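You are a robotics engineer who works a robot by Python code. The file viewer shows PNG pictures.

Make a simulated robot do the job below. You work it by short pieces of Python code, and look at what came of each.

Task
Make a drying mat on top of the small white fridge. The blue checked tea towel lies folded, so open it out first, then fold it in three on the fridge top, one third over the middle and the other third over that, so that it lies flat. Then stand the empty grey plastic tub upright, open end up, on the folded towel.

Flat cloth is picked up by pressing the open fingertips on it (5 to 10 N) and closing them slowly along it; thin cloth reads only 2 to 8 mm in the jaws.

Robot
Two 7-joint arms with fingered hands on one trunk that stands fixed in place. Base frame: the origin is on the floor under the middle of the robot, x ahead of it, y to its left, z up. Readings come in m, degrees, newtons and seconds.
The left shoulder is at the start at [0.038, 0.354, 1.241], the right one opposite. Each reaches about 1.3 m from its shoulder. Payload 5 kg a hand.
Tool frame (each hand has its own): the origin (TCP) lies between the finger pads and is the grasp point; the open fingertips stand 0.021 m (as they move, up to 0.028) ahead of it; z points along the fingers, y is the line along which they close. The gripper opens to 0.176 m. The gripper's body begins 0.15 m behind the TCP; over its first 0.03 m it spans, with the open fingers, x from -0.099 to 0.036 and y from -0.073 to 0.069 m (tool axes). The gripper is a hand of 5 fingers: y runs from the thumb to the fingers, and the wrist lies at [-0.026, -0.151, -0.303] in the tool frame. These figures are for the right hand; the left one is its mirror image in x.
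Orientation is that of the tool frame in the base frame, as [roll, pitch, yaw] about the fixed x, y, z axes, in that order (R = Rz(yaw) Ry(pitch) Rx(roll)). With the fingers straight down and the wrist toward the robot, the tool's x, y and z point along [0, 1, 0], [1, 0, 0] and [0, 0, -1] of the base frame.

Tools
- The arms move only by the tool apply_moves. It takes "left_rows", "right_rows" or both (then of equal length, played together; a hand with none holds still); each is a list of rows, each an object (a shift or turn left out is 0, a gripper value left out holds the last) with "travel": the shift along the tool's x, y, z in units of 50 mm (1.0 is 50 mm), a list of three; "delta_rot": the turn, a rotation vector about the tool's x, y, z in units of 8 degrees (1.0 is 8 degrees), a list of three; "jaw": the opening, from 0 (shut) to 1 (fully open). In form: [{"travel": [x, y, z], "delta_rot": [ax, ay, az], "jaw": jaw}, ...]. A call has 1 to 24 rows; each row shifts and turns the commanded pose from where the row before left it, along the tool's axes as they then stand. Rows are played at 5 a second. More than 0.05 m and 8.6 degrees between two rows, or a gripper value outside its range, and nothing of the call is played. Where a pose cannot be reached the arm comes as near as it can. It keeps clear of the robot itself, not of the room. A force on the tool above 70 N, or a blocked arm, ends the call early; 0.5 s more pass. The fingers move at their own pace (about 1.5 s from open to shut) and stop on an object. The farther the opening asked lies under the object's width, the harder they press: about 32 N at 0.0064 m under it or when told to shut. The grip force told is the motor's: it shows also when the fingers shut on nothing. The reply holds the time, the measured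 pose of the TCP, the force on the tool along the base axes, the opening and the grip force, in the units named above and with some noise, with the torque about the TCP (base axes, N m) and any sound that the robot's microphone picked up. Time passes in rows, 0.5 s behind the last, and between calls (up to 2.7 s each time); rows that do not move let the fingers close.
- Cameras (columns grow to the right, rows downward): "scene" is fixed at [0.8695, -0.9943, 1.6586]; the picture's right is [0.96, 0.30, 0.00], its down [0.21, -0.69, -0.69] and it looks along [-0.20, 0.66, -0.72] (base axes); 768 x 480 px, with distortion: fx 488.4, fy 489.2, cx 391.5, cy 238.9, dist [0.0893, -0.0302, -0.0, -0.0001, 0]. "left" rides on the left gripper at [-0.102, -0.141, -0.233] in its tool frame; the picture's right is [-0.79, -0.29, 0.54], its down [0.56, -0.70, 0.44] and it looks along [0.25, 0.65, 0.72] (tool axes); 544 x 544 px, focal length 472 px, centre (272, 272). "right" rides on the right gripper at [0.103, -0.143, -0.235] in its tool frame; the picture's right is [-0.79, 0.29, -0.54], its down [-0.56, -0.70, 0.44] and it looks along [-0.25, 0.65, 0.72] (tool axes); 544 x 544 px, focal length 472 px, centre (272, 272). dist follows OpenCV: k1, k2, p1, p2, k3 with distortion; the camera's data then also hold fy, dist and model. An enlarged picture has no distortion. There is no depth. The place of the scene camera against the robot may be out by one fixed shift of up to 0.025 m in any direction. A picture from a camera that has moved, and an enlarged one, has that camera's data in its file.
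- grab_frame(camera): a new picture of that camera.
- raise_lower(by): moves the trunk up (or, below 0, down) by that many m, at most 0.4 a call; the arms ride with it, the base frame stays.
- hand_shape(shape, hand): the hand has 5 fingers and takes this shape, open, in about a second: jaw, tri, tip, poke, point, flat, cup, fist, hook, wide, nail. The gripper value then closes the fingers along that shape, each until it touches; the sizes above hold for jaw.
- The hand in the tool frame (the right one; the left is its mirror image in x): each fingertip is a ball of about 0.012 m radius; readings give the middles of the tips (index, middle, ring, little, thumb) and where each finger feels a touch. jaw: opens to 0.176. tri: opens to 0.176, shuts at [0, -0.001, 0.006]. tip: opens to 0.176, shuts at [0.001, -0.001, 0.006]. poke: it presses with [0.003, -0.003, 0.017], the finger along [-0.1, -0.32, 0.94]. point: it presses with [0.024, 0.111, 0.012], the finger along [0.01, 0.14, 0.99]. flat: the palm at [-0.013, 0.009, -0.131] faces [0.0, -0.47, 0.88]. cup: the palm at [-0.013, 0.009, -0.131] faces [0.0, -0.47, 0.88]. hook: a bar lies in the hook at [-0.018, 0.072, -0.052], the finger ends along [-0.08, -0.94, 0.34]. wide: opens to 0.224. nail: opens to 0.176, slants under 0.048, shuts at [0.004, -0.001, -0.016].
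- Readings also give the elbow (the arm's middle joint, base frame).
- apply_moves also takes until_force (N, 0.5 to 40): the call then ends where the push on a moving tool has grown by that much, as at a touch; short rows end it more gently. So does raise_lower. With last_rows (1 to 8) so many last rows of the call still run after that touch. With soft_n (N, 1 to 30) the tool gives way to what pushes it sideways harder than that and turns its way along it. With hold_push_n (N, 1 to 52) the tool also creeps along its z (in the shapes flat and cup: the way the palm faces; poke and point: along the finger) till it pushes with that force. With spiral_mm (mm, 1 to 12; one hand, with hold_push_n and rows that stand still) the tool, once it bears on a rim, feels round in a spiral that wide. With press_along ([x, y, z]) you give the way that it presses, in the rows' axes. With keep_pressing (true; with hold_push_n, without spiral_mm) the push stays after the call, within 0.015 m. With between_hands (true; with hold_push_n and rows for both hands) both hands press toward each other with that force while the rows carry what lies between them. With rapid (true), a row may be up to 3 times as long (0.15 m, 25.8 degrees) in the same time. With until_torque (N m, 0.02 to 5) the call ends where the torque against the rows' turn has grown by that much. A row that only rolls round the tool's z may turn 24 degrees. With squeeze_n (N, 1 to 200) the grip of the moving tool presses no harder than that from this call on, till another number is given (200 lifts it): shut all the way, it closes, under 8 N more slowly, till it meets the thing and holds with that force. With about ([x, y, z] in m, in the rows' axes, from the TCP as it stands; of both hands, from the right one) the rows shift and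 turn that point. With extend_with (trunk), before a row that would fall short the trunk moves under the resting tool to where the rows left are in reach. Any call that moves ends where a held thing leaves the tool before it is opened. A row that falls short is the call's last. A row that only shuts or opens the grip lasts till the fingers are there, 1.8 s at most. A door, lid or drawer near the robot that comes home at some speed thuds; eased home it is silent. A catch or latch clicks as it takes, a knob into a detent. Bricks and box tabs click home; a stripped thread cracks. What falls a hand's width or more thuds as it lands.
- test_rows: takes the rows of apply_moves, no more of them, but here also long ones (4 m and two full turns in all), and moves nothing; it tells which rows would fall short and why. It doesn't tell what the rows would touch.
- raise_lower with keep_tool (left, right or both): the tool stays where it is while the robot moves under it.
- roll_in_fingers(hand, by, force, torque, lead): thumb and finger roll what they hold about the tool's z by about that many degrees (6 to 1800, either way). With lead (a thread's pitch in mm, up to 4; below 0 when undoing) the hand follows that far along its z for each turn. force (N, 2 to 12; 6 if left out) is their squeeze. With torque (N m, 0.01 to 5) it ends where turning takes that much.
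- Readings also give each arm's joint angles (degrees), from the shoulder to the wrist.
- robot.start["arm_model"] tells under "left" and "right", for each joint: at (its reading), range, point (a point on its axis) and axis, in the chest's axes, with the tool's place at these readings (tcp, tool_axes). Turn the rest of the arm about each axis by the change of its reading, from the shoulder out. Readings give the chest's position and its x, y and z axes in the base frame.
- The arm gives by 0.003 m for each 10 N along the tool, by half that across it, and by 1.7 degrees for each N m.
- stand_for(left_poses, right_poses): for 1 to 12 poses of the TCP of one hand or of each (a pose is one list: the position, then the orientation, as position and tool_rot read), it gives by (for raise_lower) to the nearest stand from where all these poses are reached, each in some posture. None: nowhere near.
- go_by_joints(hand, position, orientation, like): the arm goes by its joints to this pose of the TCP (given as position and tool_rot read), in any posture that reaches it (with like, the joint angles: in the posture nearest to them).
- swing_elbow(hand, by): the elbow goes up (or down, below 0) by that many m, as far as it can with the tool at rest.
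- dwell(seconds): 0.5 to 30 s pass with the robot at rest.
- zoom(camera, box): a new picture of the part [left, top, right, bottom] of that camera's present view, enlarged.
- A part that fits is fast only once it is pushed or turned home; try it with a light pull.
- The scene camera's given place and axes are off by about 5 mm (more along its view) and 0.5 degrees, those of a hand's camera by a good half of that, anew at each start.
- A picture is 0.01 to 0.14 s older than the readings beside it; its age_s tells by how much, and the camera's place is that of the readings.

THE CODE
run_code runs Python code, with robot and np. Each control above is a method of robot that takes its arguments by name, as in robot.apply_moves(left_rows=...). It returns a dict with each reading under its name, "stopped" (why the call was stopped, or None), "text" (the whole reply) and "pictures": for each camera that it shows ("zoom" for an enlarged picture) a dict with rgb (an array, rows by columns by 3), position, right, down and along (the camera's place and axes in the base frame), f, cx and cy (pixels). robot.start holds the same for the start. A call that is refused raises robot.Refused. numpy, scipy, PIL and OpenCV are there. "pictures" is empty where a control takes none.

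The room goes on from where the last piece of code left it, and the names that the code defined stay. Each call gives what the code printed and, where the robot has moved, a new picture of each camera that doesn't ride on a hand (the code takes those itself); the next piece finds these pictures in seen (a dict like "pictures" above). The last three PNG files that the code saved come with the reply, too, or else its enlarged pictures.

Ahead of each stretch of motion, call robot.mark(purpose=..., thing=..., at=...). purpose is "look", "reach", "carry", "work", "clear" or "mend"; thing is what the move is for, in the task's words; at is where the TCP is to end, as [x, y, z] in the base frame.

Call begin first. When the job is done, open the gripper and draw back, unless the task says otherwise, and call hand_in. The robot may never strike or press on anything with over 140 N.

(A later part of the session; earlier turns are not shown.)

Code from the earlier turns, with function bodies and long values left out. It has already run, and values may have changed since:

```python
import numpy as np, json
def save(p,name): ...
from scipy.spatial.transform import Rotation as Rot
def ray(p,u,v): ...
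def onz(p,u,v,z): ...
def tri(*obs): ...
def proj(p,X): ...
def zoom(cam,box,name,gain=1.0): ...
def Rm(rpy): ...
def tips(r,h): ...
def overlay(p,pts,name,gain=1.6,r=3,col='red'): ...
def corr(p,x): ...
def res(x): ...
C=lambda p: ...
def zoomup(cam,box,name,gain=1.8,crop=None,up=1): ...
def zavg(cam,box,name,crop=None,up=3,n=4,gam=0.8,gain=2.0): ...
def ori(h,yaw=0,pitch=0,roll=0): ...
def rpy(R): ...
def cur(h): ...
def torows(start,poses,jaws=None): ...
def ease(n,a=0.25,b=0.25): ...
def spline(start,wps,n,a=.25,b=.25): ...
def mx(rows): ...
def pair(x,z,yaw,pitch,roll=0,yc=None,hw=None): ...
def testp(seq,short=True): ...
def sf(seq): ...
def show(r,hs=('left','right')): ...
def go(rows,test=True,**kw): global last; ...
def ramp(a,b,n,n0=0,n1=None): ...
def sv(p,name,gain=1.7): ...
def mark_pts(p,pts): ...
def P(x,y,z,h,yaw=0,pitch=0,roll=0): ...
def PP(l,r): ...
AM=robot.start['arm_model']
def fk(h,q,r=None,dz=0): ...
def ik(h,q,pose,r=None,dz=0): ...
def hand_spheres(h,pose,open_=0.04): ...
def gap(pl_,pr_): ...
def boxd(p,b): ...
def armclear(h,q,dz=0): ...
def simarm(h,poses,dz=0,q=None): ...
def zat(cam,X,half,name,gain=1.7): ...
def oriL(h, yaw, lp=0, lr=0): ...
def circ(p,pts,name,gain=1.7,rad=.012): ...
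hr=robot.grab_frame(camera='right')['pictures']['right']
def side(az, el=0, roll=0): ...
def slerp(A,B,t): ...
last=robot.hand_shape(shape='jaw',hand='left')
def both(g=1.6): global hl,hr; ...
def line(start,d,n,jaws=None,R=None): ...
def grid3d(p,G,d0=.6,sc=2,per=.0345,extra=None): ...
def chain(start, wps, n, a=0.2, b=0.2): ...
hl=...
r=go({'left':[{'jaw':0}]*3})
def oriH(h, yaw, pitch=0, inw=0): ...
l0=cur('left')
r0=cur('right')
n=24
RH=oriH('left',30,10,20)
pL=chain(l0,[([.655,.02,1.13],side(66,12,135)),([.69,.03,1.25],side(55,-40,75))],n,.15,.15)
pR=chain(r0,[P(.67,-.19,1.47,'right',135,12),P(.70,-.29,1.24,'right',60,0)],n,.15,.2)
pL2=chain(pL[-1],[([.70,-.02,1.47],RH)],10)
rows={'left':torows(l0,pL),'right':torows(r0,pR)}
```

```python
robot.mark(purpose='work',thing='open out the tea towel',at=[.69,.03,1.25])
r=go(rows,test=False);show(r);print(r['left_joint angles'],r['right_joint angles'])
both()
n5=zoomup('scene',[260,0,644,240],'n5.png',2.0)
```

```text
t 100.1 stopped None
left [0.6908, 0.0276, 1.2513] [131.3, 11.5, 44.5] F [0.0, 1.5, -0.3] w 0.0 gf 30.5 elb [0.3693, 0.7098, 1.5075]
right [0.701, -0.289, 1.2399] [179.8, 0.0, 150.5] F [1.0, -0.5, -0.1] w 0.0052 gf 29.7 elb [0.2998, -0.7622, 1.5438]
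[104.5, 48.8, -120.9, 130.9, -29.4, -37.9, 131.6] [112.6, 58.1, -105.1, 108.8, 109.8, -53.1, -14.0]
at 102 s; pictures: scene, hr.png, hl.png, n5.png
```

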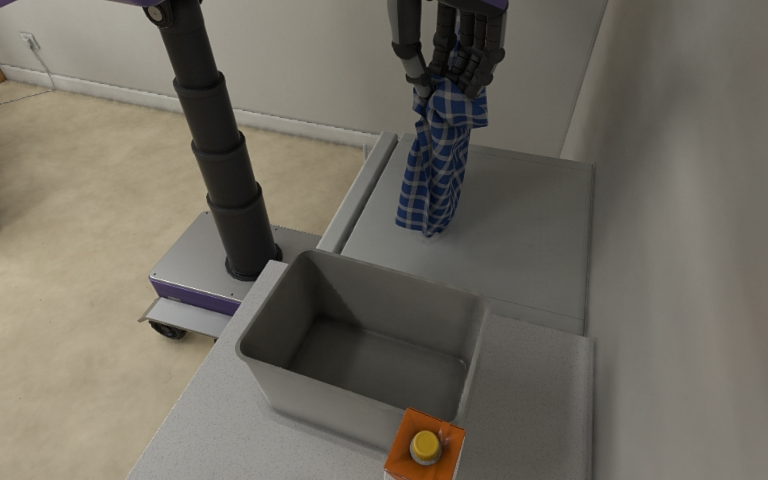

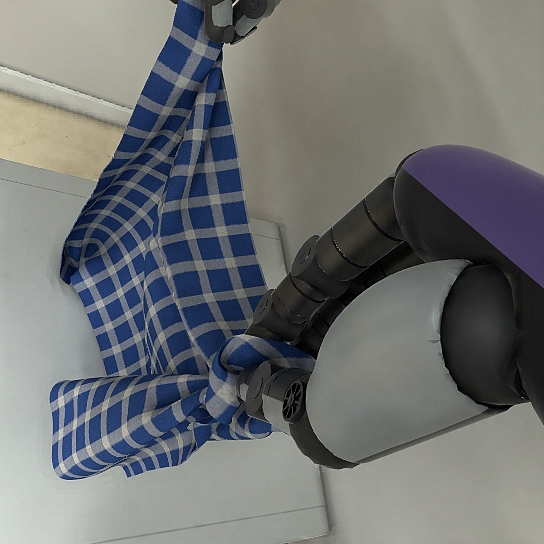

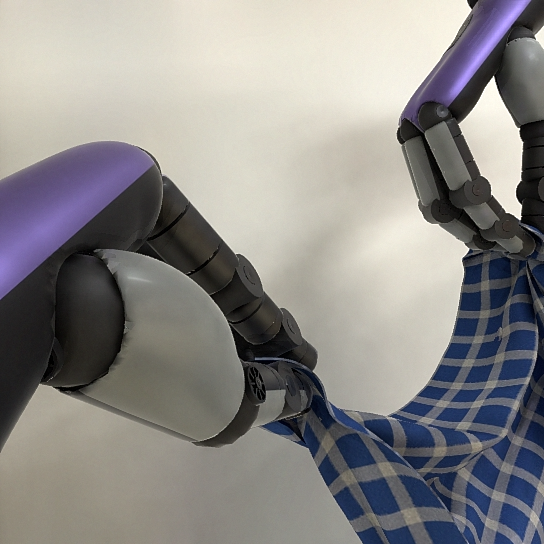

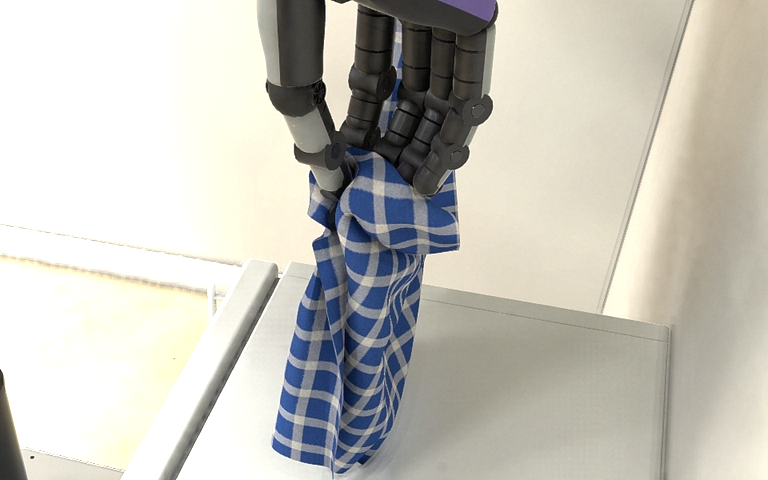

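```python
l0=cur('left');r0=cur('right');n=14
pL=chain(l0,[([.70,-.02,1.47],RH)],11)+[(np.array([.70,-.02,1.47]),RH)]*3
pR=chain(r0,[P(.69,-.25,1.12,'right',50,0)],10)+chain(P(.69,-.25,1.12,'right',50,0),[P(.665,-.295,1.13,'right',48,0)],4,.6,.3)
print([round(gap(a,b),2) for a,b in zip(pL,pR)]);print([round(float(np.linalg.norm(a[0]-b[0])),2) for a,b in zip(pL,pR)])
simarm('left',pL);simarm('right',pR)
rows={'left':torows(l0,pL),'right':torows(r0,pR,[0]*8+[.15,.3,.45,.55,.55,.55])};print(mx(rows['left']),mx(rows['right']))
robot.mark(purpose='work',thing='open out the tea towel',at=[.70,-.02,1.47])
r=go(rows);show(r);print(r['left_joint angles'],r['right_joint angles'])
both()
n5=zoomup('scene',[260,0,644,240],'n5.png',2.0)
```

```text
[np.float64(0.21), np.float64(0.2), np.float64(0.19), np.float64(0.19), np.float64(0.2), np.float64(0.2), np.float64(0.21), np.float64(0.22), np.float64(0.24), np.float64(0.25), np.float64(0.25), np.float64(0.26), np.float64(0.27), np.float64(0.28)]
[0.31, 0.31, 0.31, 0.31, 0.32, 0.34, 0.36, 0.38, 0.4, 0.41, 0.42, 0.43, 0.43, 0.44]
left q [ 155.   11. -145.  112.   38.    4.  136.] err 0.04 elbow [0.2613 0.4323 1.8746] {'tub': 0.546, 'counter': 0.573, 'wall': 0.252, 'carton': 0.709}
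right q [ 110.   60. -114.  117.   89.  -43.    9.] err 0.0002 elbow [ 0.2901 -0.7719  1.5158] {'tub': 0.194, 'counter': 0.24, 'wall': 0.238, 'carton': 0.386}
(np.float64(0.51), np.float64(0.53)) (np.float64(0.47), np.float64(0.16))
t 106.5 stopped None
left [0.6985, -0.0184, 1.4696] [169.0, 19.5, 56.6] F [-0.5, -0.1, -0.5] w 0.0 gf 29.7 elb [0.2244, 0.4507, 1.8896]
right [0.6639, -0.2951, 1.1291] [179.8, 0.0, 138.0] F [-0.6, -0.5, -0.2] w 0.0942 gf 0.0 elb [0.2762, -0.7795, 1.5176]
[159.9, 13.6, -147.1, 106.7, 6.2, 15.8, 168.4] [110.4, 62.1, -114.1, 120.0, 87.5, -42.8, 11.2]
at 108 s; pictures: scene, hr.png, hl.png, n5.png
```

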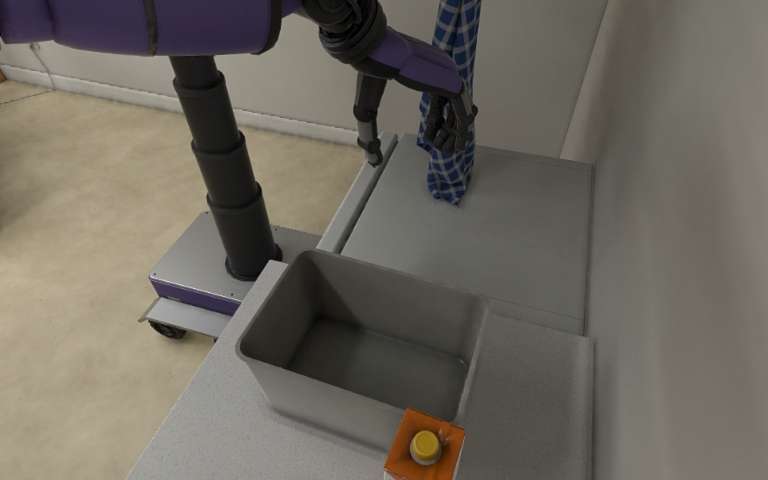

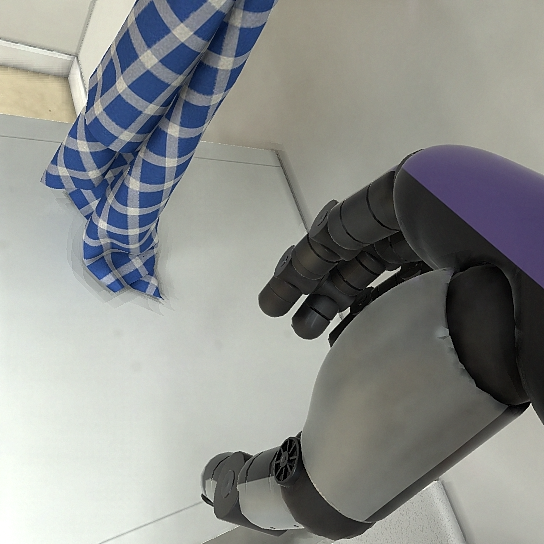

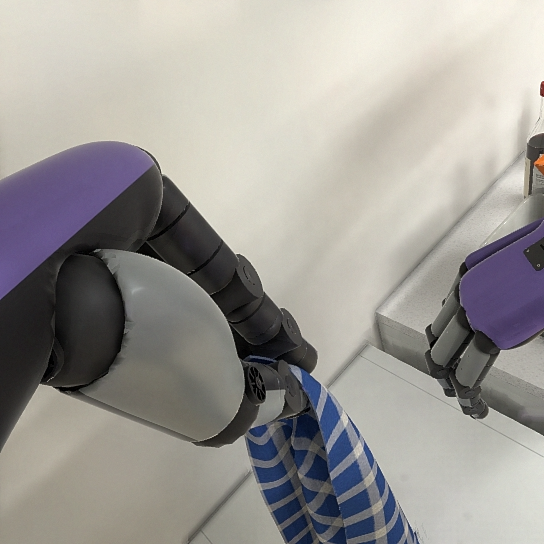

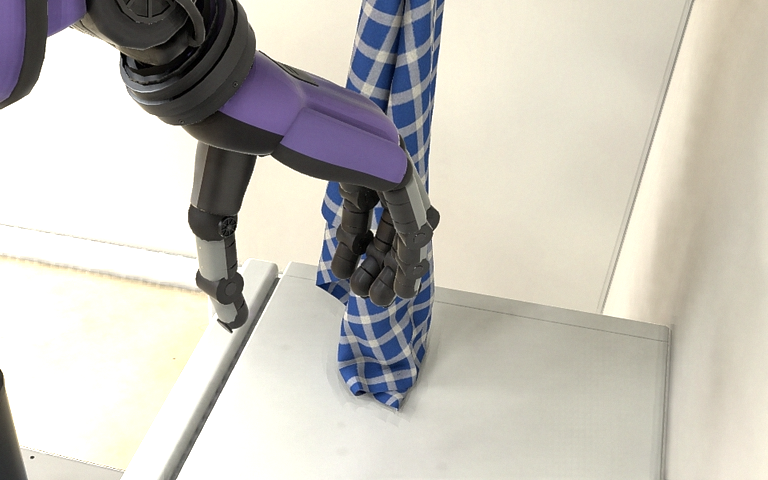

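```python
t1=zavg('right',[20,0,300,280],'t1.png',up=2,n=2,gain=1.6,gam=.9)
t2=zavg('left',[230,330,444,544],'t2.png',up=1,n=2,gain=1.6,gam=.9)
t3=C(zavg('scene',[360,0,552,120],'t3.png',up=1,n=2,gain=2.0,gam=.9))
```

```text
at 113 s; pictures: t1.png, t2.png, t3.png
```

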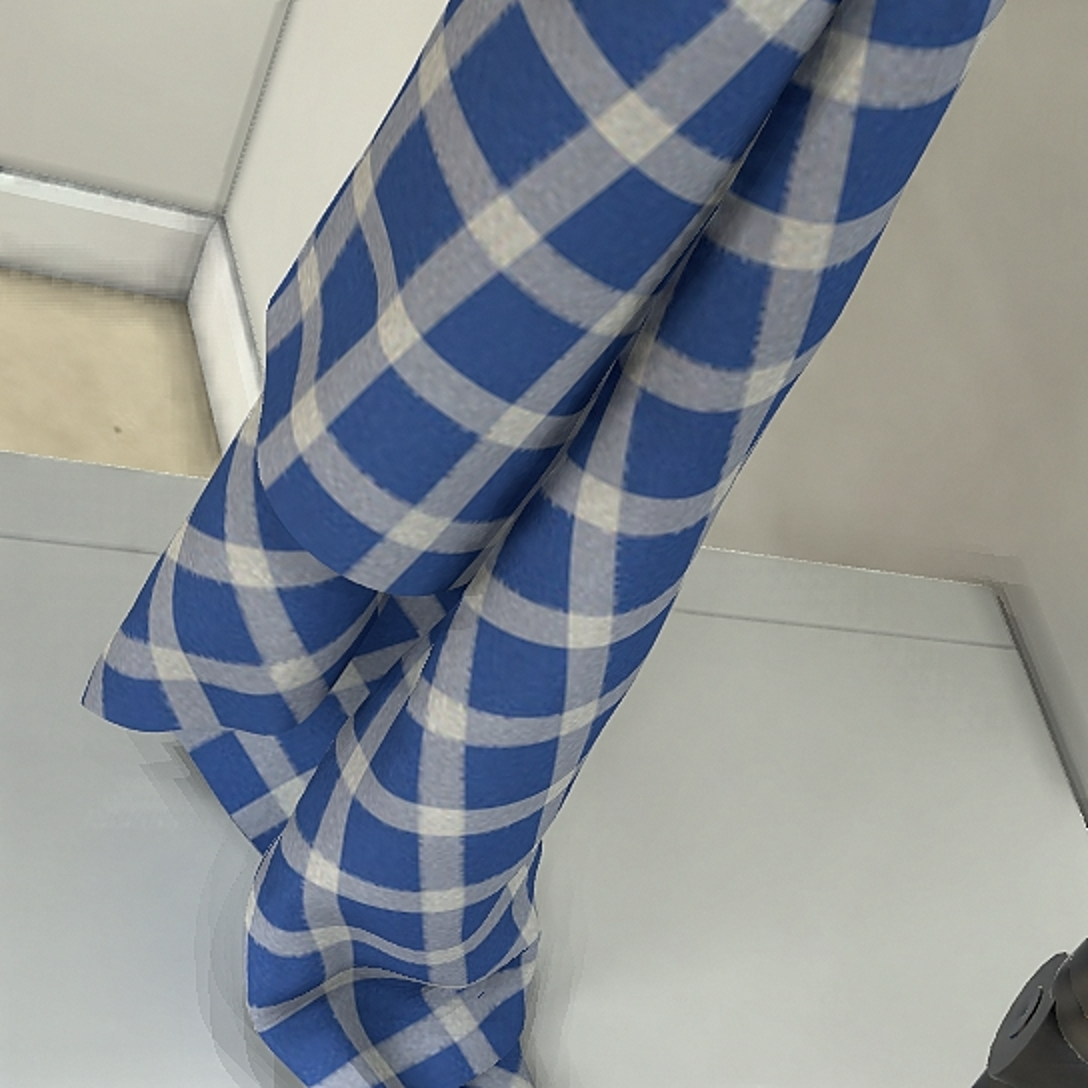

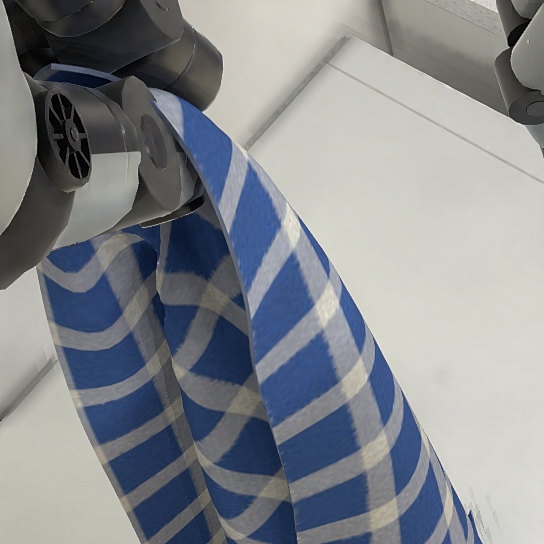

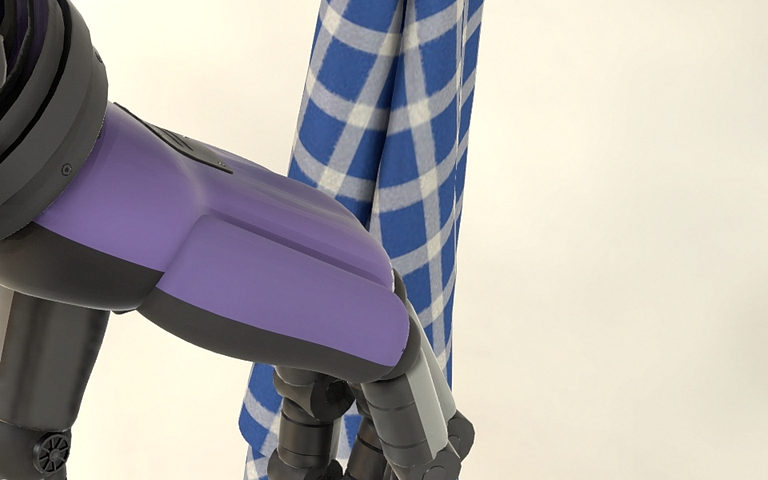

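```python
G={(0,0):(305,285),(1,0):(365,190),(2,0):(435,75),(0,1):(305,420),(1,1):(395,335),(2,1):(505,232),(3,1):(635,125),(4,1):(770,10),(0,2):(415,535),(1,2):(510,430),(2,2):(610,320)}
X=grid3d(t1,G,.42)
for k,v in X.items(): print(k,v,np.round(proj(t3,v)),np.round(proj(t2,v)))
G={(0,0):(165,665),(0,1):(290,675),(1,0):(185,548),(1,1):(250,565)}
print('A edge',[onz(t1,42,351,z) for z in(.87,.9,.93,.96)])
G={(0,0):(290,228),(1,0):(328,303),(2,0):(355,380),(3,0):(378,450),(4,0):(395,510)}
print(hl['position'],hr['position'])
for uv in[(215,185),(250,340),(278,450),(297,540)]:
    print(uv,[np.round(onz(t2,*uv,z),3).tolist() for z in(1.44,1.40,1.35,1.3)])
```

```text
[np.float64(9.5), np.float64(9.5), np.float64(9.5), np.float64(9.5), np.float64(9.5), np.float64(53.0), np.float64(53.0), np.float64(58.3)]
(0, 0) [0.6441 0.0062 1.0624] [299. 369.] [449. 796.]
(1, 0) [0.6467 0.001  1.0959] [304. 320.] [442. 759.]
(2, 0) [ 0.65   -0.0026  1.1301] [312. 266.] [430. 721.]
(0, 1) [ 0.6386 -0.0291  1.0566] [274. 408.] [509. 733.]
(1, 1) [ 0.6475 -0.0339  1.09  ] [290. 361.] [491. 684.]
(2, 1) [ 0.6594 -0.0353  1.1233] [314. 309.] [459. 634.]
(3, 1) [ 0.6743 -0.0355  1.1551] [345. 256.] [418. 579.]
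(4, 1) [ 0.6884 -0.0357  1.1866] [376. 202.] [378. 525.]
(0, 2) [ 0.6631 -0.0485  1.0456] [307. 450.] [487. 656.]
(1, 2) [ 0.6763 -0.0424  1.0769] [336. 398.] [446. 624.]
(2, 2) [ 0.6894 -0.0363  1.1079] [366. 344.] [403. 590.]
A edge [array([0.6343, 0.0259, 0.87  ]), array([0.6258, 0.0042, 0.9   ]), array([ 0.6172, -0.0175,  0.93  ]), array([ 0.6086, -0.0392,  0.96  ])]
[0.5316 0.0571 1.693 ] [ 0.4925 -0.3334  1.3664]
(215, 185) [[0.686, -0.026, 1.44], [0.71, -0.04, 1.4], [0.741, -0.056, 1.35], [0.771, -0.073, 1.3]]
(250, 340) [[0.653, -0.002, 1.44], [0.673, -0.011, 1.4], [0.697, -0.023, 1.35], [0.721, -0.034, 1.3]]
(278, 450) [[0.634, 0.012, 1.44], [0.65, 0.005, 1.4], [0.67, -0.004, 1.35], [0.69, -0.013, 1.3]]
(297, 540) [[0.62, 0.023, 1.44], [0.634, 0.017, 1.4], [0.652, 0.011, 1.35], [0.669, 0.004, 1.3]]
at 113 s; pictures: none, as the robot has not moved
```

```python
def nullwalk(h,q,pose,sign,steps=60):
    q=np.array(q,float);out=[];prev=None;rg=np.array(AM[h]['range'])
    for i in range(steps):
        p,R,pts,ax=fk(h,q);J=np.array([np.r_[np.cross(a,p-o),a] for o,a in zip(pts,ax)]).T
        nvec=np.linalg.svd(J)[2][-1]
        if prev is None:
            dz=(fk(h,q+nvec)[2][3]-pts[3])[2];nvec*=np.sign(dz)*sign
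        elif nvec@prev<0: nvec=-nvec
        prev=nvec;q2=q+6*nvec
        if ((q2<rg[:,0])|(q2>rg[:,1])).any(): out.append(('limit',np.round(q2)));break
        q,e=ik(h,q2,pose);out.append((np.round(q),fk(h,q)[2][3],round(e,4)))
    return out
q0=last['left_joint angles'];pose=fk('left',q0)[:2]
for o in nullwalk('left',q0,pose,-1)[::4]: print(o)
l0=cur('left')
for yaw in(0,-30,-60):
    pp=chain(l0,[([.70,-.05,1.47],oriH('left',yaw,10,20))],12)
    print(yaw,robot.test_rows(left_rows=torows(l0,pp))['text'].split('\n')[0])
```

```text
('limit', array([ 159.,   14., -146.,  107.,    2.,   16.,  172.]))
0 left hand would fall short: row 3 (row 3: joint 3, 7 at its end (1 is at the shoulder); short by 0.002 m and 4.0 degrees; another posture of the arm reaches the last pose; with extend_with the robot looks for a place from which the rows are in reach)
-30 left hand would fall short: row 2, 3, 4, 5, 6, 7, 8, 9, 10, 11 (row 2: joint 3, 7 at its end (1 is at the shoulder); short by 0.001 m and 4.0 degrees; another posture of the arm reaches the last pose; with extend_with the robot looks for a place from which the rows are in reach)
-60 left hand would fall short: row 2, 3, 4, 5, 6, 7, 8, 9, 10, 11, 12 (row 2: joint 3, 7 at its end (1 is at the shoulder); short by 0.001 m and 6.0 degrees; another posture of the arm reaches the last pose; with extend_with the robot looks for a place from which the rows are in reach)
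at 117 s; pictures: scene
```

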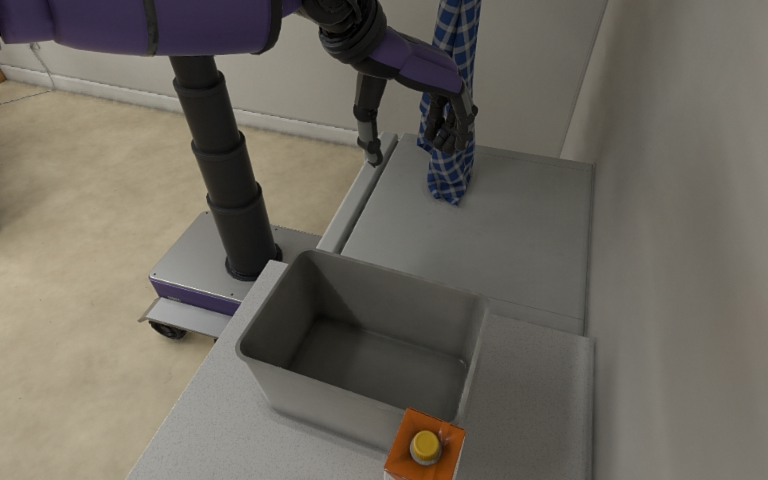

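```python
def ikpath(h,q,a,b,n=15):
    for po in chain(a,[b],n): q,e=ik(h,q,po)
    return q,e
OFF={h:np.array(last[h+'_position'])-fk(h,last[h+'_joint angles'])[0] for h in('left','right')};print(OFF)
qn=np.array([86,15,-79,115,48,-104,91.]);q0=np.array(last['left_joint angles'])
for yaw,pit in((-60,10),(-60,0),(-70,0)):
    tgt=(np.array([.70,-.06,1.47]),oriH('left',yaw,pit,20))
    q,e=ikpath('left',qn,fk('left',qn)[:2],tgt);print(yaw,pit,np.round(q),e,fk('left',q)[2][3])
    for o in nullwalk('left',q,tgt,1,24)[3::4]: print('   ',o)
```

```text
{'left': array([ 0.0194,  0.0006, -0.0095]), 'right': array([ 0.0144,  0.0012, -0.0103])}
-60 10 [ 126.   -3.  -95.   87.   82. -114.  143.] 0.00011159467181755307 [0.4319 0.2926 1.7262]
    (array([ 137.,   -5., -108.,   87.,   94., -102.,  144.]), array([0.3734, 0.2747, 1.7922]), np.float64(0.0))
    (array([ 147.,  -10., -119.,   87.,  107.,  -90.,  142.]), array([0.3046, 0.2383, 1.8407]), np.float64(0.0))
    (array([ 157.,  -16., -130.,   87.,  119.,  -78.,  137.]), array([0.2331, 0.1871, 1.8658]), np.float64(0.0))
    ('limit', array([ 165.,  -24., -140.,   87.,  133.,  -68.,  129.]))
-60 0 [ 121.    2.  -88.   87.   82. -114.  144.] 8.095927113222324e-05 [0.4556 0.3295 1.6948]
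    (array([ 132.,    1., -101.,   87.,   94., -102.,  144.]), array([0.4044, 0.3224, 1.7663]), np.float64(0.0))
    (array([ 142.,   -3., -114.,   87.,  106.,  -90.,  142.]), array([0.3419, 0.2955, 1.8247]), np.float64(0.0))
    (array([ 152.,   -8., -126.,   87.,  119.,  -79.,  137.]), array([0.2743, 0.2511, 1.8637]), np.float64(0.0))
    (array([ 161.,  -16., -136.,   87.,  132.,  -69.,  130.]), array([0.2093, 0.1948, 1.8796]), np.float64(0.0))
    ('limit', array([ 168.,  -24., -146.,   87.,  147.,  -62.,  121.]))
-70 0 [ 125.   -3.  -95.   81.   90. -114.  151.] 0.00012891380872040716 [0.4336 0.2944 1.7241]
    (array([ 136.,   -5., -108.,   81.,  103., -102.,  150.]), array([0.3789, 0.2779, 1.7873]), np.float64(0.0))
    (array([ 146.,   -9., -120.,   81.,  115.,  -91.,  146.]), array([0.3155, 0.2432, 1.8342]), np.float64(0.0))
    (array([ 155.,  -15., -132.,   81.,  129.,  -81.,  140.]), array([0.2503, 0.1939, 1.8595]), np.float64(0.0))
    ('limit', array([ 163.,  -23., -143.,   81.,  143.,  -73.,  131.]))
at 117 s; pictures: none, as the robot has not moved
```

```python
tgt=(np.array([.70,-.08,1.50]),oriH('left',-62,5,20))
tg2=(tgt[0]-OFF['left'],tgt[1])
q,e=ikpath('left',qn,fk('left',qn)[:2],tg2);print(np.round(q),e)
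W=nullwalk('left',q,tg2,1,8);qt=W[3][0];print(qt)
for t in np.linspace(0,1,9):
    q=q0+(qt-q0)*t;p,R,pts,ax=fk('left',q);p=p+OFF['left']
    print(np.round(p,3),'z',np.round(R[:,2],2),'y',np.round(R[:,1],2),armclear('left',q)['wall'],round(gap((p,R),cur('right')),2))
```

```text
[ 129.   -4.  -93.   82.   88. -114.  144.] 0.0001361515658812448
[ 140.   -6. -106.   82.  101. -102.  143.]
[ 0.698 -0.018  1.47 ] z [-0.01 -0.38 -0.93] y [ 0.85 -0.49  0.19] 0.265 0.28
[ 0.753 -0.099  1.542] z [ 0.16 -0.56 -0.82] y [ 0.86 -0.32  0.39] 0.221 0.28
[ 0.801 -0.147  1.608] z [ 0.32 -0.66 -0.68] y [ 0.86 -0.1   0.5 ] 0.181 0.29
[ 0.84  -0.165  1.652] z [ 0.47 -0.67 -0.57] y [0.84 0.15 0.52] 0.152 0.31
[ 0.865 -0.159  1.666] z [ 0.59 -0.61 -0.52] y [0.8  0.39 0.46] 0.14 0.32
[ 0.869 -0.141  1.647] z [ 0.67 -0.5  -0.55] y [0.73 0.58 0.35] 0.148 0.31
[ 0.844 -0.118  1.603] z [ 0.66 -0.37 -0.66] y [0.64 0.73 0.24] 0.177 0.29
[ 0.786 -0.099  1.548] z [ 0.55 -0.23 -0.8 ] y [0.55 0.82 0.14] 0.237 0.26
[ 0.697 -0.083  1.501] z [ 0.34 -0.09 -0.94] y [0.47 0.88 0.09] 0.327 0.23
at 117 s; pictures: none, as the robot has not moved
```

```python
def posfix(h,q,p):
    q=q.copy();rg=np.array(AM[h]['range'])
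    for it in range(40):
        pp,R,pts,ax=fk(h,q);e=p-pp
        if np.linalg.norm(e)<2e-4:break
        J=np.array([np.cross(a,pp-o) for o,a in zip(pts,ax)]).T*np.array([1,1,1,1,.2,.2,.2])
        q=np.clip(q+np.degrees(np.linalg.pinv(J)@e*min(1,.04/np.linalg.norm(e)))*np.array([1,1,1,1,.2,.2,.2]),rg[:,0],rg[:,1])
    return q
l0=cur('left');path=[]
for t in np.linspace(0,1,9)[1:]:
    s=np.array([t,t,t,t,t**1.5,min(1,t**.8),t**1.5]);p=l0[0]+(tgt[0]-l0[0])*t+np.array([0,0,.06])*np.sin(np.pi*t)
    q=posfix('left',q0+(qt-q0)*s,p-OFF['left']);R=fk('left',q)[1];path.append((p,R))
    print(np.round(q),'z',np.round(R[:,2],2),'y',np.round(R[:,1],2))
pL=chain(l0,path,20);rows={'left':torows(l0,pL)};print(mx(rows['left']))
print(robot.test_rows(left_rows=rows['left'])['text'].split('\n')[0])
for wp in ([([.70,-.04,1.50],oriH('left',30,-20,20)),tgt],[([.70,-.04,1.50],oriH('left',30,10,-10)),tgt],[([.70,-.04,1.50],oriH('left',20,-15,-5)),tgt],[([.70,-.04,1.50],oriH('left',30,30,20)),tgt],[([.70,-.04,1.50],oriH('left',30,10,45)),tgt]):
    pp=chain(l0,wp,20);print(robot.test_rows(left_rows=torows(l0,pp))['text'].split('\n')[0][:150])
```

```text
[ 163.   17. -145.  118.   10.   -6.  167.] z [ 0.2  -0.51 -0.84] y [ 0.85 -0.33  0.41]
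[ 163.   19. -142.  124.   18.  -23.  165.] z [ 0.35 -0.57 -0.74] y [ 0.85 -0.15  0.51]
[ 161.   18. -136.  127.   28.  -38.  163.] z [ 0.47 -0.57 -0.67] y [0.83 0.02 0.56]
[ 159.   15. -129.  128.   40.  -52.  159.] z [ 0.57 -0.51 -0.64] y [0.8  0.17 0.58]
[ 157.   10. -122.  125.   54.  -65.  156.] z [ 0.65 -0.4  -0.64] y [0.76 0.33 0.56]
[ 153.    4. -115.  117.   68.  -78.  152.] z [ 0.67 -0.26 -0.69] y [0.71 0.5  0.5 ]
[ 147.   -1. -110.  103.   84.  -91.  147.] z [ 0.59 -0.12 -0.8 ] y [0.63 0.69 0.35]
[ 140.   -6. -106.   82.  101. -102.  143.] z [ 0.34 -0.09 -0.94] y [0.46 0.88 0.09]
(np.float64(0.3), np.float64(0.91))
every row is in reach
left hand would fall short: row 4, 5, 6, 7, 8, 9, 10, 11, 12, 13, 14, 15, 16, 17, 18 (row 4: joint 3, 7 at its end (1 is at the shoulder); short by 0.
left hand would fall short: row 3, 4, 5, 6, 7, 8, 9, 10, 11, 12, 13, 14, 15, 16, 17, 18, 20 (row 3: joint 3, 7 at its end (1 is at the shoulder); shor
left hand would fall short: row 3, 4, 5, 6, 7, 8, 9, 10, 11, 12, 13, 14, 15, 16, 17, 18 (row 3: joint 3, 7 at its end (1 is at the shoulder); short by
every row is in reach
left hand would fall short: row 9, 10, 11, 12, 13, 14, 15, 16, 17 (row 9: joint 3, 7 at its end (1 is at the shoulder); short by 0.003 m and 8.0 degre
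at 121 s; pictures: scene
```

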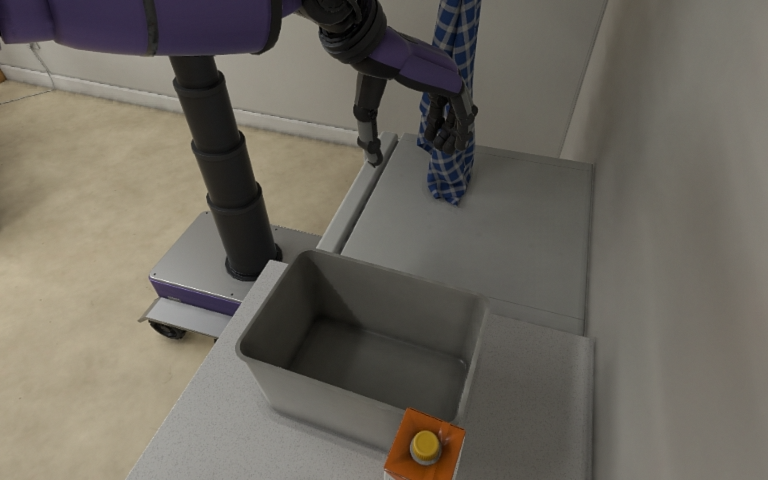

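```python
def sideR(az,el=0,roll=0):
    z=np.array([np.cos(np.radians(az))*np.cos(np.radians(el)),-np.sin(np.radians(az))*np.cos(np.radians(el)),np.sin(np.radians(el))])
    y=-np.array([np.sin(np.radians(az)),np.cos(np.radians(az)),0]);x=np.cross(y,z)
    return np.array([x,y,z]).T@Rot.from_euler('z',roll,degrees=True).as_matrix()
l0=cur('left');r0=cur('right');n=22
pL=chain(l0,[([.70,-.04,1.50],oriH('left',30,30,20)),([.70,-.08,1.52],oriH('left',-62,5,20))],n,.15,.2)
RS=sideR(-30,-8);print(RS[:,0],np.degrees(Rot.from_matrix(RS@r0[1].T).magnitude()))
pR=chain(r0,[([.545,-.22,1.14],RS)],n,.15,.2)
print(min(gap(a,b) for a,b in zip(pL,pR)));simarm('right',pR)
rows={'left':torows(l0,pL),'right':torows(r0,pR,ramp(.55,.36,n))};print(mx(rows['left']),mx(rows['right']))
t=robot.test_rows(left_rows=rows['left'],right_rows=rows['right'])['text'];print(t)
```

```text
[0.1205 0.0696 0.9903] 127.21309212354774
0.2815713066050686
right q [  31.   47.  -88.  143.  -53. -100.  171.] err 0.019 elbow [ 0.2099 -0.6967  1.1273] {'tub': 0.123, 'counter': 0.173, 'wall': 0.276, 'carton': 0.365}
(np.float64(0.24), np.float64(0.78)) (np.float64(0.15), np.float64(0.87))
right hand would fall short: row 13, 14, 15, 16, 17, 18, 19, 20 (row 13: joint 4 at its end (1 is at the shoulder); short by 0.006 m and 4.0 degrees; the last pose is in reach with the trunk moved by 0.05 m; with extend_with the robot looks for a place from which the rows are in reach)
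left fingertips at the last pose, as now bent (base frame): [[0.713, -0.08, 1.517], [0.689, -0.066, 1.507], [0.664, -0.053, 1.503], [0.637, -0.035, 1.515], [0.694, -0.09, 1.512]]
right fingertips at the last pose, as now bent (base frame): [[0.583, -0.268, 1.151], [0.58, -0.271, 1.12], [0.57, -0.276, 1.094], [0.551, -0.292, 1.071], [0.519, -0.164, 1.14]]
at 124 s; pictures: scene
```

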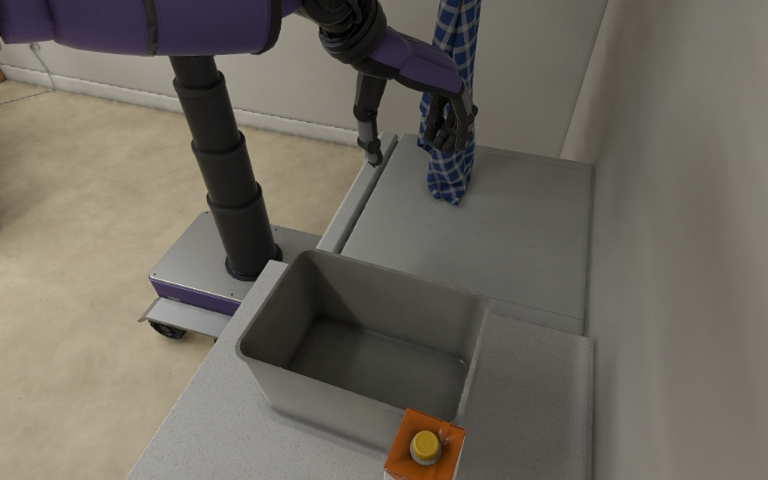

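```python
pL=chain(l0,[([.73,-.04,1.50],oriH('left',30,30,20)),([.79,-.08,1.52],oriH('left',-62,5,20))],n,.15,.2)
pR=chain(r0,[([.625,-.21,1.125],RS)],n,.15,.2)
pR2=chain(pR[-1],[([.77,-.13,1.125],sideR(-15,-8))],2)
print(min(gap(a,b) for a,b in zip(pL,pR)));simarm('right',pR+pR2)
rows={'left':torows(l0,pL),'right':torows(r0,pR,ramp(.55,.36,n))};print(mx(rows['left']),mx(rows['right']))
t=robot.test_rows(left_rows=rows['left']+[{}]*2,right_rows=rows['right']+torows(pR[-1],pR2))['text'];print(t)
if t.startswith('every'):
    robot.mark(purpose='reach',thing='second corner of the tea towel',at=[.625,-.21,1.125])
    r=go(rows,test=False);show(r);print(r['left_joint angles'],r['right_joint angles'])
    both()
    n5=zoomup('scene',[330,0,650,200],'n5.png',2.0)
```

```text
0.2817784593107234
right q [  40.   22.  -74.  113.  -41. -103.  166.] err 0.0 elbow [ 0.3335 -0.5091  1.0805] {'tub': 0.131, 'counter': 0.112, 'wall': 0.249, 'carton': 0.359}
(np.float64(0.32), np.float64(0.78)) (np.float64(0.1), np.float64(0.87))
every row is in reach
left fingertips at the last pose, as now bent (base frame): [[0.803, -0.08, 1.517], [0.779, -0.066, 1.507], [0.754, -0.053, 1.503], [0.727, -0.036, 1.515], [0.784, -0.091, 1.512]]
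right fingertips at the last pose, as now bent (base frame): [[0.794, -0.186, 1.136], [0.791, -0.188, 1.105], [0.78, -0.191, 1.078], [0.757, -0.201, 1.055], [0.76, -0.069, 1.125]]
t 132.1 stopped None
left [0.7909, -0.0797, 1.5206] [174.8, 19.6, 150.1] F [0.5, -0.1, -2.1] w 0.0 gf 30.2 elb [0.348, 0.2325, 1.8041]
right [0.6261, -0.2094, 1.1258] [178.7, -81.7, 31.3] F [0.6, 0.0, 0.3] w 0.0641 gf 0.0 elb [0.1964, -0.6862, 1.1104]
[140.4, -10.5, -115.7, 68.1, 103.3, -95.3, 131.4] [26.5, 45.5, -75.0, 139.2, -47.9, -91.4, 166.6]
at 134 s; pictures: scene, hr.png, hl.png, n5.png
```

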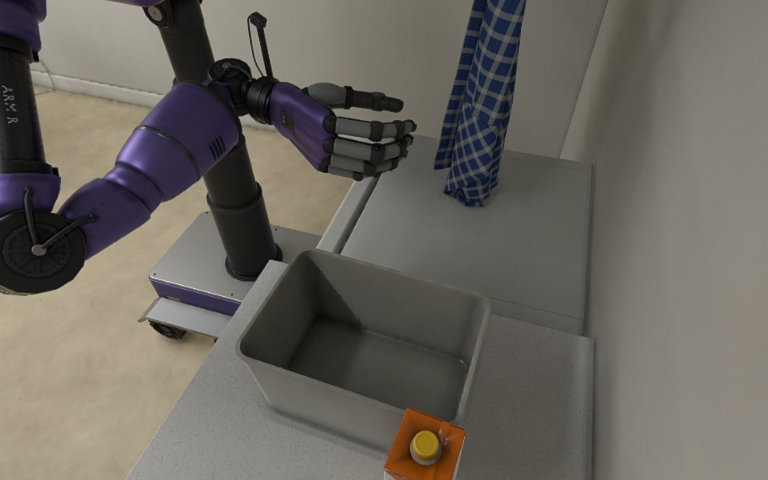

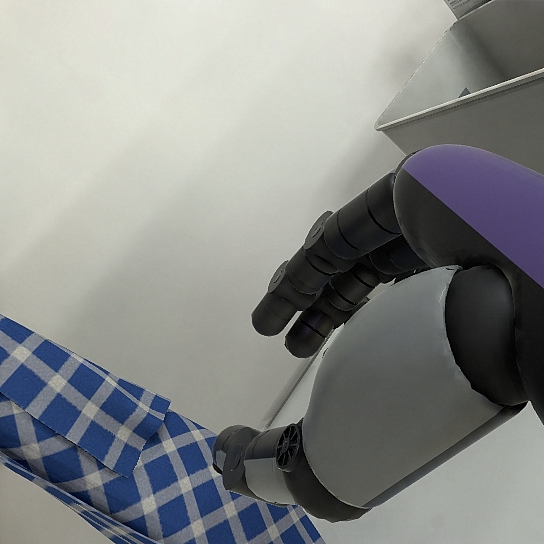

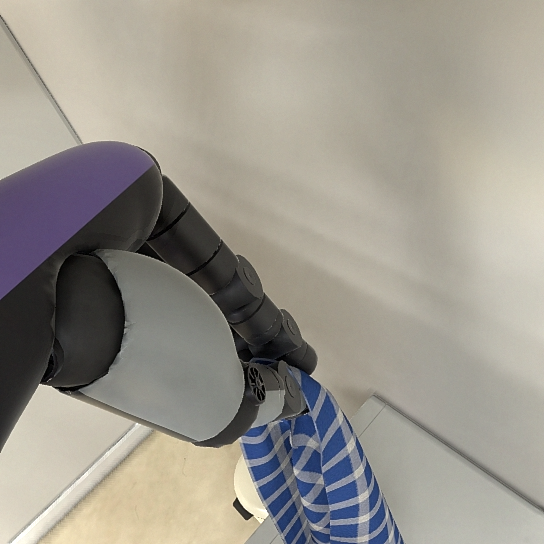

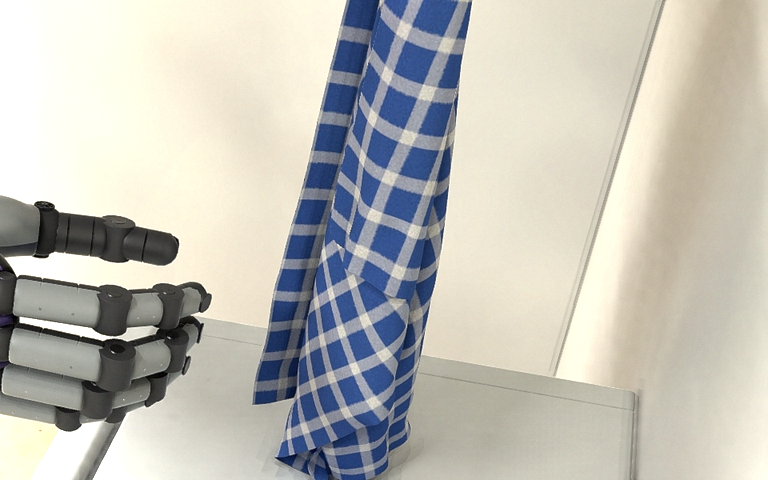

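```python
u1=zavg('right',[0,324,220,544],'u1.png',up=2,n=1,gain=1.6,gam=.9)
u2=C(zavg('scene',[430,70,542,140],'u2.png',up=2,n=1,gain=2.0,gam=.9))
```

```text
at 134 s; pictures: u1.png, u2.png
```

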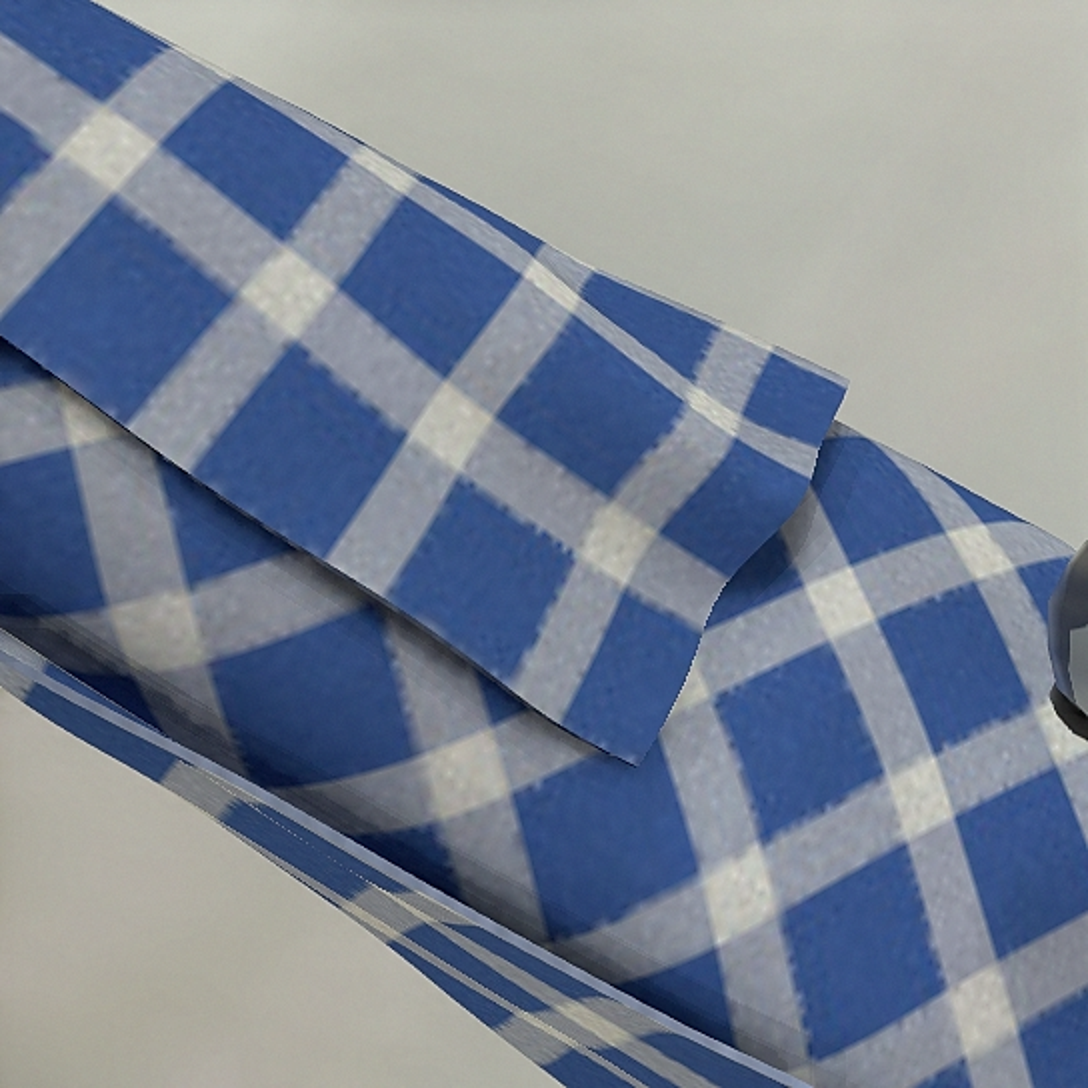

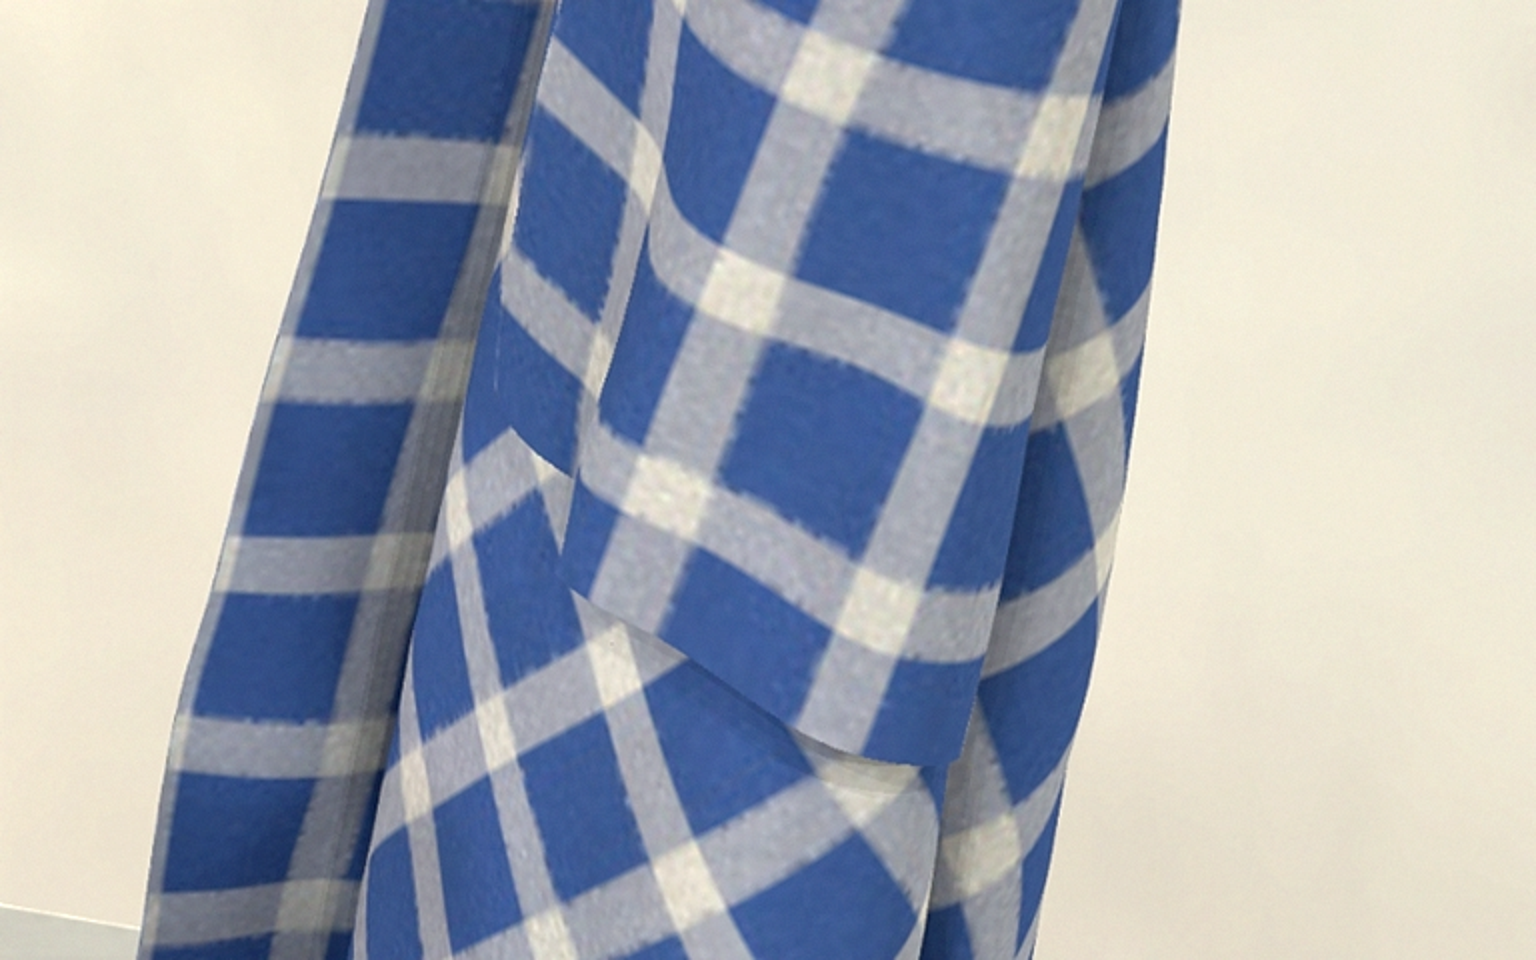

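```python
for a,b in [((637,767),(493,412)),((612,545),(597,365)),((453,430),(645,165)),((715,410),(665,495)),((552,283),(742,295)),((745,340),(878,615)),((840,600),(495,735)),((980,550),(550,940)),((690,690),(458,510)),((920,800),(412,790))]:
    print(a,b,tri((u1,a[0]/2,a[1]/2),(u2,b[0]/2,b[1]/2)))
G={(0,0):(690,690),(0,1):(840,600),(0,2):(980,550),(1,0):(745,895),(1,1):(920,800),(1,2):(1075,735),(2,1):(985,1012),(0,-1):(465,775),(-1,-1):(375,570),(-1,-2):(152,630)}
for k,v in grid3d(u1,G,.42).items(): print(k,v,np.round(proj(u2,v)*2))
G={(0,0):(612,545),(1,0):(453,430),(2,0):(288,292),(3,0):(108,150),(0,1):(715,410),(1,1):(552,283),(2,1):(385,170),(0,-1):(530,715),(1,-1):(352,582),(2,-1):(160,450)}
for k,v in grid3d(u1,G,.40).items(): print(k,v,np.round(proj(u2,v)*2))
```

```text
(637, 767) (493, 412) (array([ 0.7317, -0.0904,  1.1145]), [0.0001, 0.0001])
(612, 545) (597, 365) (array([ 0.7487, -0.1114,  1.1351]), [0.0016, 0.0016])
(453, 430) (645, 165) (array([ 0.7522, -0.1126,  1.167 ]), [0.0022, 0.0022])
(715, 410) (665, 495) (array([ 0.7634, -0.1347,  1.1299]), [0.0016, 0.0016])
(552, 283) (742, 295) (array([ 0.7708, -0.1366,  1.1636]), [0.0015, 0.0015])
(745, 340) (878, 615) (array([ 0.7965, -0.1431,  1.1218]), [0.0011, 0.0011])
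(840, 600) (495, 735) (array([ 0.7447, -0.1274,  1.0914]), [0.0067, 0.0067])
(980, 550) (550, 940) (array([ 0.7589, -0.1441,  1.0689]), [0.0068, 0.0068])
(690, 690) (458, 510) (array([ 0.7315, -0.1057,  1.1114]), [0.004, 0.004])
(920, 800) (412, 790) (array([ 0.7304, -0.11  ,  1.0666]), [0.0054, 0.0054])
[np.float64(6.2), np.float64(6.4), np.float64(6.4), np.float64(6.4), np.float64(9.8), np.float64(17.0), np.float64(17.0), np.float64(17.0)]
(0, 0) [ 0.7325 -0.1035  1.1146] [480. 458.]
(0, 1) [ 0.7541 -0.1222  1.0934] [585. 671.]
(0, 2) [ 0.7275 -0.1448  1.0899] [375. 745.]
(1, 0) [ 0.7288 -0.0829  1.0883] [467. 538.]
(1, 1) [ 0.7417 -0.1047  1.0658] [507. 754.]
(1, 2) [ 0.721  -0.1299  1.0601] [336. 855.]
(2, 1) [ 0.7292 -0.085   1.0403] [438. 813.]
(0, -1) [ 0.7269 -0.0793  1.1379] [491. 229.]
(-1, -1) [ 0.7471 -0.0919  1.1625] [628. 135.]
(-1, -2) [ 0.7302 -0.0751  1.1872] [552. -97.]
[np.float64(5.8), np.float64(5.8), np.float64(13.9), np.float64(13.9), np.float64(13.9), np.float64(18.8), np.float64(18.8), np.float64(24.4)]
(0, 0) [ 0.763  -0.109   1.1289] [689. 420.]
(1, 0) [ 0.7652 -0.1109  1.1617] [729. 222.]
(2, 0) [ 0.7678 -0.1151  1.196 ] [773.  11.]
(3, 0) [ 0.7706 -0.1183  1.2307] [ 823. -219.]
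(0, 1) [ 0.7841 -0.1324  1.1215] [800. 571.]
(1, 1) [ 0.7909 -0.1345  1.1574] [880. 359.]
(2, 1) [ 0.7959 -0.1344  1.1915] [952. 137.]
(0, -1) [ 0.735  -0.0884  1.1325] [529. 300.]
(1, -1) [ 0.7379 -0.0913  1.1665] [569.  98.]
(2, -1) [ 0.7413 -0.0929  1.2004] [ 616. -118.]
at 134 s; pictures: none, as the robot has not moved
```

```python
robot.mark(purpose='work',thing='let the tea towel hang free',at=[.79,-.08,1.635])
last=robot.raise_lower(by=0.115);show(last);print(last['left_joint angles'],last['right_joint angles'])
both()
n5=zoomup('scene',[330,0,650,200],'n5.png',2.0)
```

```text
t 135.8 stopped None
left [0.7901, -0.0792, 1.6341] [174.7, 19.9, 150.0] F [1.3, -1.2, -0.7] w 0.0 gf 29.7 elb [0.4466, 0.2616, 1.8032]
right [0.6256, -0.211, 1.2412] [178.2, -81.4, 32.3] F [0.3, -0.9, 1.1] w 0.064 gf 0.1 elb [-0.0932, -0.4485, 1.0783]
[120.0, -6.5, -86.6, 68.4, 71.9, -116.8, 130.6] [-17.4, 12.9, -26.5, 139.4, -49.2, -49.6, 129.7]
at 137 s; pictures: scene, hr.png, hl.png, n5.png
```

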